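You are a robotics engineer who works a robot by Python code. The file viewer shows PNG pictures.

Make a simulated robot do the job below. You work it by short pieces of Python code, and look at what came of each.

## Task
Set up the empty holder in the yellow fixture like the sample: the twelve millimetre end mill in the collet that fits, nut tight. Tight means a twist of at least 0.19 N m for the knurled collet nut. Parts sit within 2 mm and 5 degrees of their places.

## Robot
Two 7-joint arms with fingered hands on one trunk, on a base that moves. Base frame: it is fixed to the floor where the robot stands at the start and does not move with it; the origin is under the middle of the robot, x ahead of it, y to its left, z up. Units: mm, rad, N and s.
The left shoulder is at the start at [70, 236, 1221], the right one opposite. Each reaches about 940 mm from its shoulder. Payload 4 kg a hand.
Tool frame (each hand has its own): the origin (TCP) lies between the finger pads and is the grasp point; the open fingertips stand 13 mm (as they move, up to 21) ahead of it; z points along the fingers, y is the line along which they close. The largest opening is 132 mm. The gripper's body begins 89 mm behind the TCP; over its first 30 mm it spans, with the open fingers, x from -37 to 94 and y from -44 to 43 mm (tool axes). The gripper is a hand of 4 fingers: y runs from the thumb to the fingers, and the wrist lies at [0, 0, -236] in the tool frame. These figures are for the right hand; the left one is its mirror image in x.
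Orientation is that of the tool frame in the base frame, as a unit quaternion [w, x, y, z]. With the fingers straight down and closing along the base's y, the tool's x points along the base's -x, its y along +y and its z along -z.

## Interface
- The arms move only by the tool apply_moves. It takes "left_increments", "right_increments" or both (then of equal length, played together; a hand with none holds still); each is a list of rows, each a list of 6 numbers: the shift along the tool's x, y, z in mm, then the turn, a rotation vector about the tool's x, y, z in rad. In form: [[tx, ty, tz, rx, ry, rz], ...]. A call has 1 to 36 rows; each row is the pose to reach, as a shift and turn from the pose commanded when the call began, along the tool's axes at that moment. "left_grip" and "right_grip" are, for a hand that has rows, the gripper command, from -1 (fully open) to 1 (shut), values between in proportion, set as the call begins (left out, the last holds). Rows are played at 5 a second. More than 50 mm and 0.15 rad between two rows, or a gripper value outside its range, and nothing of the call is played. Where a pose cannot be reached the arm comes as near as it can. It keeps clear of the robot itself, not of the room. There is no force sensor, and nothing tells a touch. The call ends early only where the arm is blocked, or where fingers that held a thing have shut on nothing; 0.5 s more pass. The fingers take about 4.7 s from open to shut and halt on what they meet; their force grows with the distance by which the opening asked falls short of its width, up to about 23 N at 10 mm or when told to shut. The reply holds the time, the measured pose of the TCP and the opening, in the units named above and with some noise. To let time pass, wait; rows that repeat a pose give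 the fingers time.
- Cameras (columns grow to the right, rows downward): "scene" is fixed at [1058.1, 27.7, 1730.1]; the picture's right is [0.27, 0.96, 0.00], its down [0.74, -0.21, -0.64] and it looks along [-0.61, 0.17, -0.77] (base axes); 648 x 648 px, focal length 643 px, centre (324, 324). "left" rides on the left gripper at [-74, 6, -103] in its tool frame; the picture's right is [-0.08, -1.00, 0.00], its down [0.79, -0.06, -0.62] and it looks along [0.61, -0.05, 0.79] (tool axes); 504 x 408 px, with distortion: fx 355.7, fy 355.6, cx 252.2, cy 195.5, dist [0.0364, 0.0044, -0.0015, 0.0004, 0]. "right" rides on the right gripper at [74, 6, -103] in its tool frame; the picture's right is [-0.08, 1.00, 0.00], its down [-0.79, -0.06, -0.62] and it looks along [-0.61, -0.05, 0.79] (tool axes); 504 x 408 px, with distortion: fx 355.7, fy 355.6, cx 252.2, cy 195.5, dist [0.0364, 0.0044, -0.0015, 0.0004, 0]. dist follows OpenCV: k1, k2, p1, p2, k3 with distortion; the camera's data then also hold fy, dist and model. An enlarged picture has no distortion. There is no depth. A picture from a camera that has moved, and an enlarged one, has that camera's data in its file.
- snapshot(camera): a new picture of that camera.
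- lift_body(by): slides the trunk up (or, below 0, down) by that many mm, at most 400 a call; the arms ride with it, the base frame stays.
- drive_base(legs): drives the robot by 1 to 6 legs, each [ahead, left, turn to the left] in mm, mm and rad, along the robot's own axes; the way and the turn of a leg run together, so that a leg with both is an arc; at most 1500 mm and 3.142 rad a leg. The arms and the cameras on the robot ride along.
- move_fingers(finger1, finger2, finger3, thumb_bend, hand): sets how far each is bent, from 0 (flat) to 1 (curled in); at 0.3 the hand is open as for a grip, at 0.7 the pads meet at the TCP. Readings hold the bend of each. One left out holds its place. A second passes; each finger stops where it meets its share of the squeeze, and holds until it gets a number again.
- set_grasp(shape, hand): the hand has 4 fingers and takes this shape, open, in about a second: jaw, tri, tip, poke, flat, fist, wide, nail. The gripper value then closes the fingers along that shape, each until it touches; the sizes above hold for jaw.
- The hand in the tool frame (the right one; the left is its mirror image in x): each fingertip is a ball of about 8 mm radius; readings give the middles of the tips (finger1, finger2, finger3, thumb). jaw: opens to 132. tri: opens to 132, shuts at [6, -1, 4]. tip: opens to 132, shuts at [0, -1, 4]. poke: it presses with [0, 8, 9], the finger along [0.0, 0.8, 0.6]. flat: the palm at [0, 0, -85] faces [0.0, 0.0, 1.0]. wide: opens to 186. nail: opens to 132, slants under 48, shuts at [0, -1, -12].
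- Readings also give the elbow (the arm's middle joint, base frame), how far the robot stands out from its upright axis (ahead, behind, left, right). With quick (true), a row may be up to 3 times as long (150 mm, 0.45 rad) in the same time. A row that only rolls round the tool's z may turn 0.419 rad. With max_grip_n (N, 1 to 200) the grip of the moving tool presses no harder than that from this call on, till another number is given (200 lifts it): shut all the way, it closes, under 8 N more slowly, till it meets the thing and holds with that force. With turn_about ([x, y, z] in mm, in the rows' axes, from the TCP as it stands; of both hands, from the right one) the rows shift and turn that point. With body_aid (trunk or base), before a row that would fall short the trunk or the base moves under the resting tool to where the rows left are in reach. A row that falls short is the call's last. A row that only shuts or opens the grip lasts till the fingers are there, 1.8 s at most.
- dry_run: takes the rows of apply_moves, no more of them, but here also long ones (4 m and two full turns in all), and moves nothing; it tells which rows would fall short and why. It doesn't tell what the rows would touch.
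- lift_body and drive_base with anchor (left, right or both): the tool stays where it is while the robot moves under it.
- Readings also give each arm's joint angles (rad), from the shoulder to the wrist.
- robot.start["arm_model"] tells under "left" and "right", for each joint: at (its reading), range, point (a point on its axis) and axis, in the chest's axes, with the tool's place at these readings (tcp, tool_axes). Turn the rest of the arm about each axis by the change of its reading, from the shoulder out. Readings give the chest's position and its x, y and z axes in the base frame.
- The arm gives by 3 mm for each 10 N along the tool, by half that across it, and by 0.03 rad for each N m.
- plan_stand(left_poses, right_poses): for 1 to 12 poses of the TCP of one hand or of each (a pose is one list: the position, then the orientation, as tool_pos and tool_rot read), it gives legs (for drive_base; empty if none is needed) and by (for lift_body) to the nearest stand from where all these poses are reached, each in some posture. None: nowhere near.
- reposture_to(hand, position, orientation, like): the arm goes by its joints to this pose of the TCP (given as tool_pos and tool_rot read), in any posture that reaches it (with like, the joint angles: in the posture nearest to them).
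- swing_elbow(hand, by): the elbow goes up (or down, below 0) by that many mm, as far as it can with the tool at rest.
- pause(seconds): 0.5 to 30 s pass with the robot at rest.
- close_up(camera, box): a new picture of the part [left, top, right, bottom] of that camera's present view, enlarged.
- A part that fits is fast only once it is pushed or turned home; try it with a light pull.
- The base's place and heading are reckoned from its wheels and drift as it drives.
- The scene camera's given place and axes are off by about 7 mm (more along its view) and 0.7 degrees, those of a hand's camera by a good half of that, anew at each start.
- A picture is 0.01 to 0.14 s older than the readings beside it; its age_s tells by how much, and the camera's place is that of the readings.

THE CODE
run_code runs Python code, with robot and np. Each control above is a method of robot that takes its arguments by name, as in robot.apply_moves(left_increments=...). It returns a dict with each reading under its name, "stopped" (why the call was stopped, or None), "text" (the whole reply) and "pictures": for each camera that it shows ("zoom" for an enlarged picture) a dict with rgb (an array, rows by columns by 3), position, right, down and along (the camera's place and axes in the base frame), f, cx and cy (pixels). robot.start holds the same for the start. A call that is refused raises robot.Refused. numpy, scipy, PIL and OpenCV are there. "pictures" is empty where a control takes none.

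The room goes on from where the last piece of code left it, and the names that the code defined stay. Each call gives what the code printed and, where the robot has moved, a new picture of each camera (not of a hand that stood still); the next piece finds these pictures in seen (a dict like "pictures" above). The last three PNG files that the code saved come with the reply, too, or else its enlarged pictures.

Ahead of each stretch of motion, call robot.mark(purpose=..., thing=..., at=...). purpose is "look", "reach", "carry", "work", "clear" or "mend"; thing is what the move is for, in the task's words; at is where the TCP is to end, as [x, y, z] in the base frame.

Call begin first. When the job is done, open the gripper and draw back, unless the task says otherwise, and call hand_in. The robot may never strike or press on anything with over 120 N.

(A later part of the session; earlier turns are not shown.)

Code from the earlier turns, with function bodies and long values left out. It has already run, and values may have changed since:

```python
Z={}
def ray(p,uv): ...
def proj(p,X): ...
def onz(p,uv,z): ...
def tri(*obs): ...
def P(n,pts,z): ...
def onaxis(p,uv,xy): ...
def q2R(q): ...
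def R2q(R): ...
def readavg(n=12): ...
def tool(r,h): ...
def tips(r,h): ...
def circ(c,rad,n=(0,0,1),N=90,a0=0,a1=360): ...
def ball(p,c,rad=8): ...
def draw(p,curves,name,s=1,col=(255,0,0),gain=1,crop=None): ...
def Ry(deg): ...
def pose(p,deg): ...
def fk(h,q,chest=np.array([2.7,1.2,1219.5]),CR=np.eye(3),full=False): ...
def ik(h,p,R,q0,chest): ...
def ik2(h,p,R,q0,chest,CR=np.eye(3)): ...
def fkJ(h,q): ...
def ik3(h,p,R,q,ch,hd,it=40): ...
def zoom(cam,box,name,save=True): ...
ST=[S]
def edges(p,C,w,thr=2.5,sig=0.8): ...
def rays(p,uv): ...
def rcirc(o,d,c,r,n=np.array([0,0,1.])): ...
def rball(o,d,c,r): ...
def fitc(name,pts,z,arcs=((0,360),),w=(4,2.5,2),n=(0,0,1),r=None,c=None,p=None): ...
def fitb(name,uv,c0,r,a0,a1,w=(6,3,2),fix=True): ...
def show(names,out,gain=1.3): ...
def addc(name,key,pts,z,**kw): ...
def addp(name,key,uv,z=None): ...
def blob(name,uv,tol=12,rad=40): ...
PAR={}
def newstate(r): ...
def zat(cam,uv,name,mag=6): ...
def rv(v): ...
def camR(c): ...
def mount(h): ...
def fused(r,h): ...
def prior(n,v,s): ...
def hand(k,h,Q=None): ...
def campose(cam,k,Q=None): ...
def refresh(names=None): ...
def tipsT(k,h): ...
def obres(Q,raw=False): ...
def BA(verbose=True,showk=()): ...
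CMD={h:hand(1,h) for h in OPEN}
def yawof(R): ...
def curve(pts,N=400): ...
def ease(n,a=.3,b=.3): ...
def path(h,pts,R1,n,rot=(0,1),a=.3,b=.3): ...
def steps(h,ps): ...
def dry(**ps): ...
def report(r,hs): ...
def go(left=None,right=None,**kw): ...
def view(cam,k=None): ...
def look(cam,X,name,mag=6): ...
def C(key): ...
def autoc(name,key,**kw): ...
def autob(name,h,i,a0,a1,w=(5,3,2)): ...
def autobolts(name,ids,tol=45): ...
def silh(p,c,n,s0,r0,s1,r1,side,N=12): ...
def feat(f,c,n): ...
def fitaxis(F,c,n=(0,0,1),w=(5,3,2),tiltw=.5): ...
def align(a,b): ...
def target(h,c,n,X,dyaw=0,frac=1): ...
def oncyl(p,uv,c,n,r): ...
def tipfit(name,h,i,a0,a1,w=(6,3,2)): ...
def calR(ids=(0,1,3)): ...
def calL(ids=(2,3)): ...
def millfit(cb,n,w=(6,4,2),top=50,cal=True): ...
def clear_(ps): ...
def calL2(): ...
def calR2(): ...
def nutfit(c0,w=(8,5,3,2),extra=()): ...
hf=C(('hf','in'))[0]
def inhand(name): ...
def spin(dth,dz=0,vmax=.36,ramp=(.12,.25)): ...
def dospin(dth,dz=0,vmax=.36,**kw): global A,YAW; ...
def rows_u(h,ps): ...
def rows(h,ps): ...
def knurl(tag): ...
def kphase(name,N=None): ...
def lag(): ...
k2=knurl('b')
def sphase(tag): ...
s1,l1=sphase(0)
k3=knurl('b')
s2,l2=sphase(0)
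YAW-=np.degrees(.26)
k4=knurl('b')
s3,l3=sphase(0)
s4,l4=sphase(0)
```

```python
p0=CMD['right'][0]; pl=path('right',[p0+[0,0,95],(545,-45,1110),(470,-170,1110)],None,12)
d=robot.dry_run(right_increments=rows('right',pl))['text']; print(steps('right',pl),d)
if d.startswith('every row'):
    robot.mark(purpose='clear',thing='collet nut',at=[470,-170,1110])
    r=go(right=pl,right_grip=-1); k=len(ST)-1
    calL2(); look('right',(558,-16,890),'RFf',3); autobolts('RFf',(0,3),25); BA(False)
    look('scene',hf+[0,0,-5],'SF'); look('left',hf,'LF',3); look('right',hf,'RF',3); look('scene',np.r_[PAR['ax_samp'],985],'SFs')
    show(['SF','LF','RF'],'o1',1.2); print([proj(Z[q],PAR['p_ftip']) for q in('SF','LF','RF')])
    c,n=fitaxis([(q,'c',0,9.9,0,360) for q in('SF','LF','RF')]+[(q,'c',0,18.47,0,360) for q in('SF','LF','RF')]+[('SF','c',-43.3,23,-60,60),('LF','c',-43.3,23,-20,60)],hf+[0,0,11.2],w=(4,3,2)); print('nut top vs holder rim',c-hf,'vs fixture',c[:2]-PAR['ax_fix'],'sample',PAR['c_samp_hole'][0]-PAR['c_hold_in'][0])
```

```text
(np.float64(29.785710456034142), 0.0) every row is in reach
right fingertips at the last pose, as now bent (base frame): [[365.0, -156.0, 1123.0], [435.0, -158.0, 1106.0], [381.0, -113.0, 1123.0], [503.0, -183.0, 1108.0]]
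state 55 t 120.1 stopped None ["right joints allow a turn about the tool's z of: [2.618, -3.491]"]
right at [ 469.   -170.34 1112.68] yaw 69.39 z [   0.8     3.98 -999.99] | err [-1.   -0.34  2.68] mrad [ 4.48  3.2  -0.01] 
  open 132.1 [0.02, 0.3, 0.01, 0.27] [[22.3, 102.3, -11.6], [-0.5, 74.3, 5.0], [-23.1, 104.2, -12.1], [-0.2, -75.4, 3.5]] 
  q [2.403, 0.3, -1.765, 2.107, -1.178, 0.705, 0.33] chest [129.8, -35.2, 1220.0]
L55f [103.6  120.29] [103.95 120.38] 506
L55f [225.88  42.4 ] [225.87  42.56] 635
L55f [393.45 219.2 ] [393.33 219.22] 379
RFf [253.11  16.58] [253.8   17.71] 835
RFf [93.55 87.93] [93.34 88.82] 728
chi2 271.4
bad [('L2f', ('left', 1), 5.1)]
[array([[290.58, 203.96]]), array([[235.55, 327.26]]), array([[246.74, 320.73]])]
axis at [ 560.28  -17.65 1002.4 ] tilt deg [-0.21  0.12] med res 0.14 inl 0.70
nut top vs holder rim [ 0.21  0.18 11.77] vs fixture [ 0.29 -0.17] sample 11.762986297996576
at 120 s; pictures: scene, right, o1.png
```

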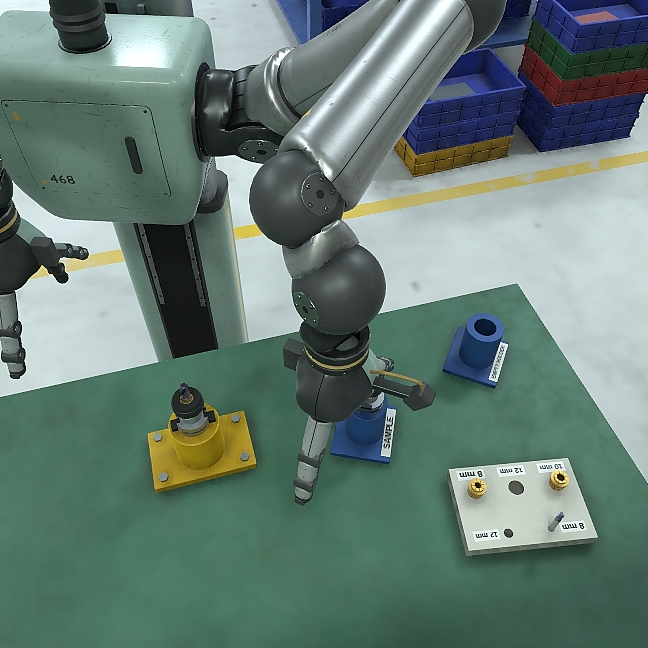

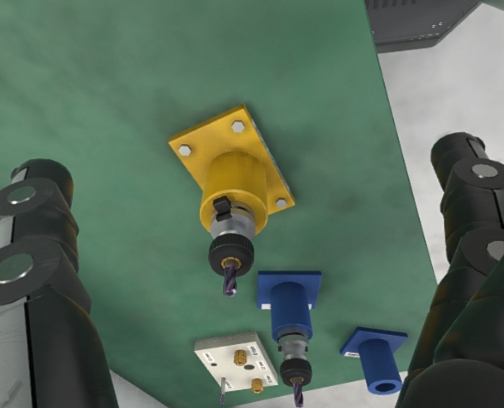

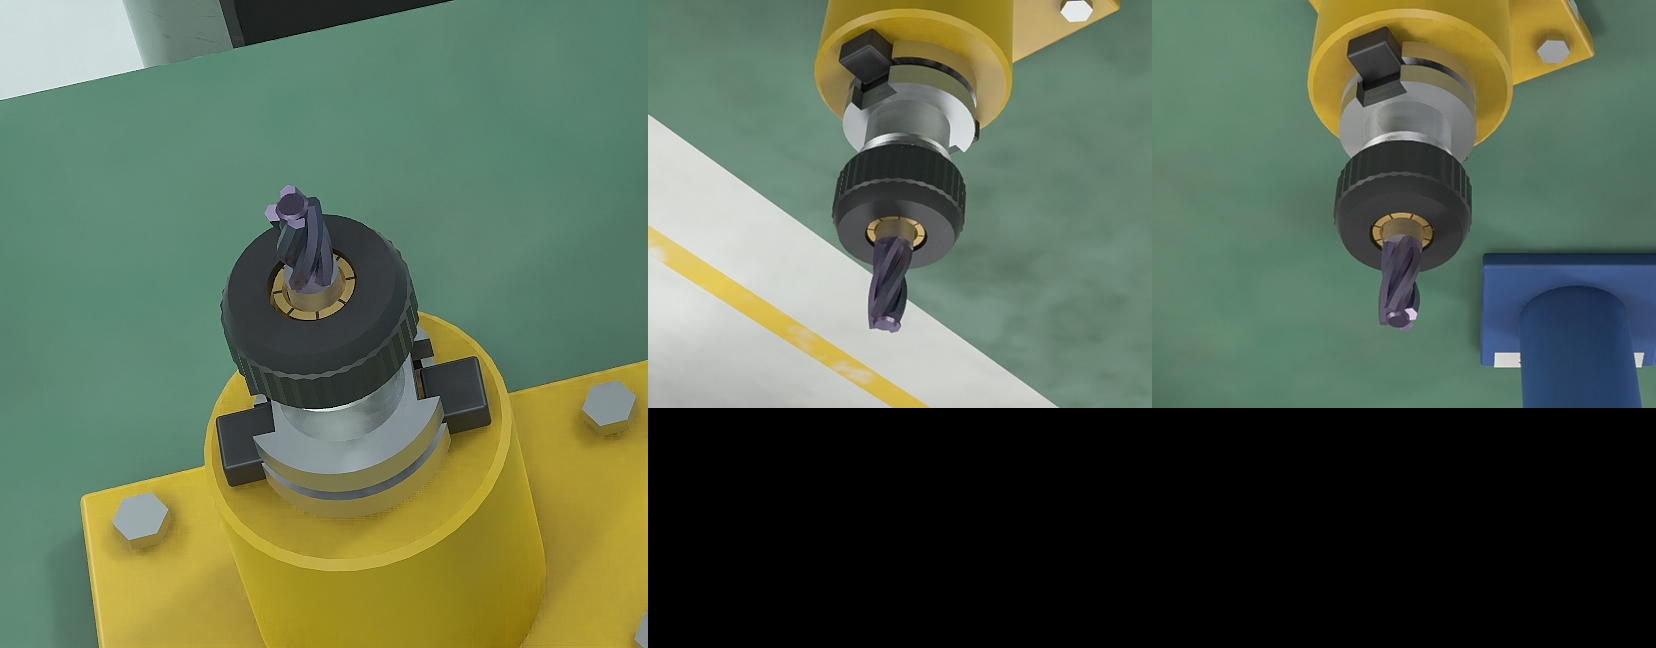

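```python
tp,e=tri((Z['SF'],(290.5,205)),(Z['LF'],(236,324)),(Z['RF'],(247,320))); print(tp,e,'tip over rim',tp[2]-C(('hf','in'))[0][2],'sample',PAR['p_stip'][2]-PAR['c_hold_in'][0],'off axis',tp[:2]-PAR['ax_fix'],'flange gap',PAR['c_hf_flange'][0]-20-PAR['c_fix_bore'][0])
zoom('right',[180,255,410,408],'RFo',False); refresh(['RFo']); print(proj(Z['RFo'],C(('samp','hole'))[0])); show(['RFo'],'o1',1.1)
```

```text
[ 559.86  -17.32 1033.05] [0.28, 0.32, 0.2] tip over rim 42.420575499897154 sample 43.08503066454148 off axis [-0.14  0.16] flange gap 0.033001362583831906
[[257.94 342.81]]
at 120 s; pictures: o1.png
```

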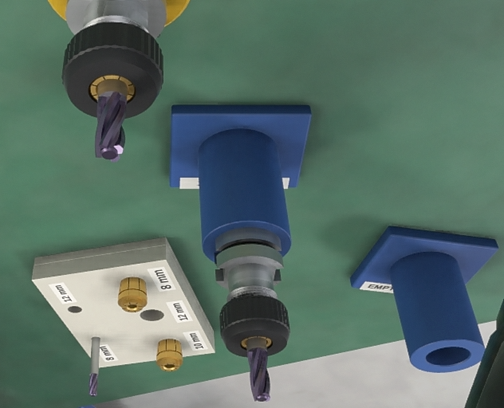

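Request:
hand_in()

```text
Handed in.
```

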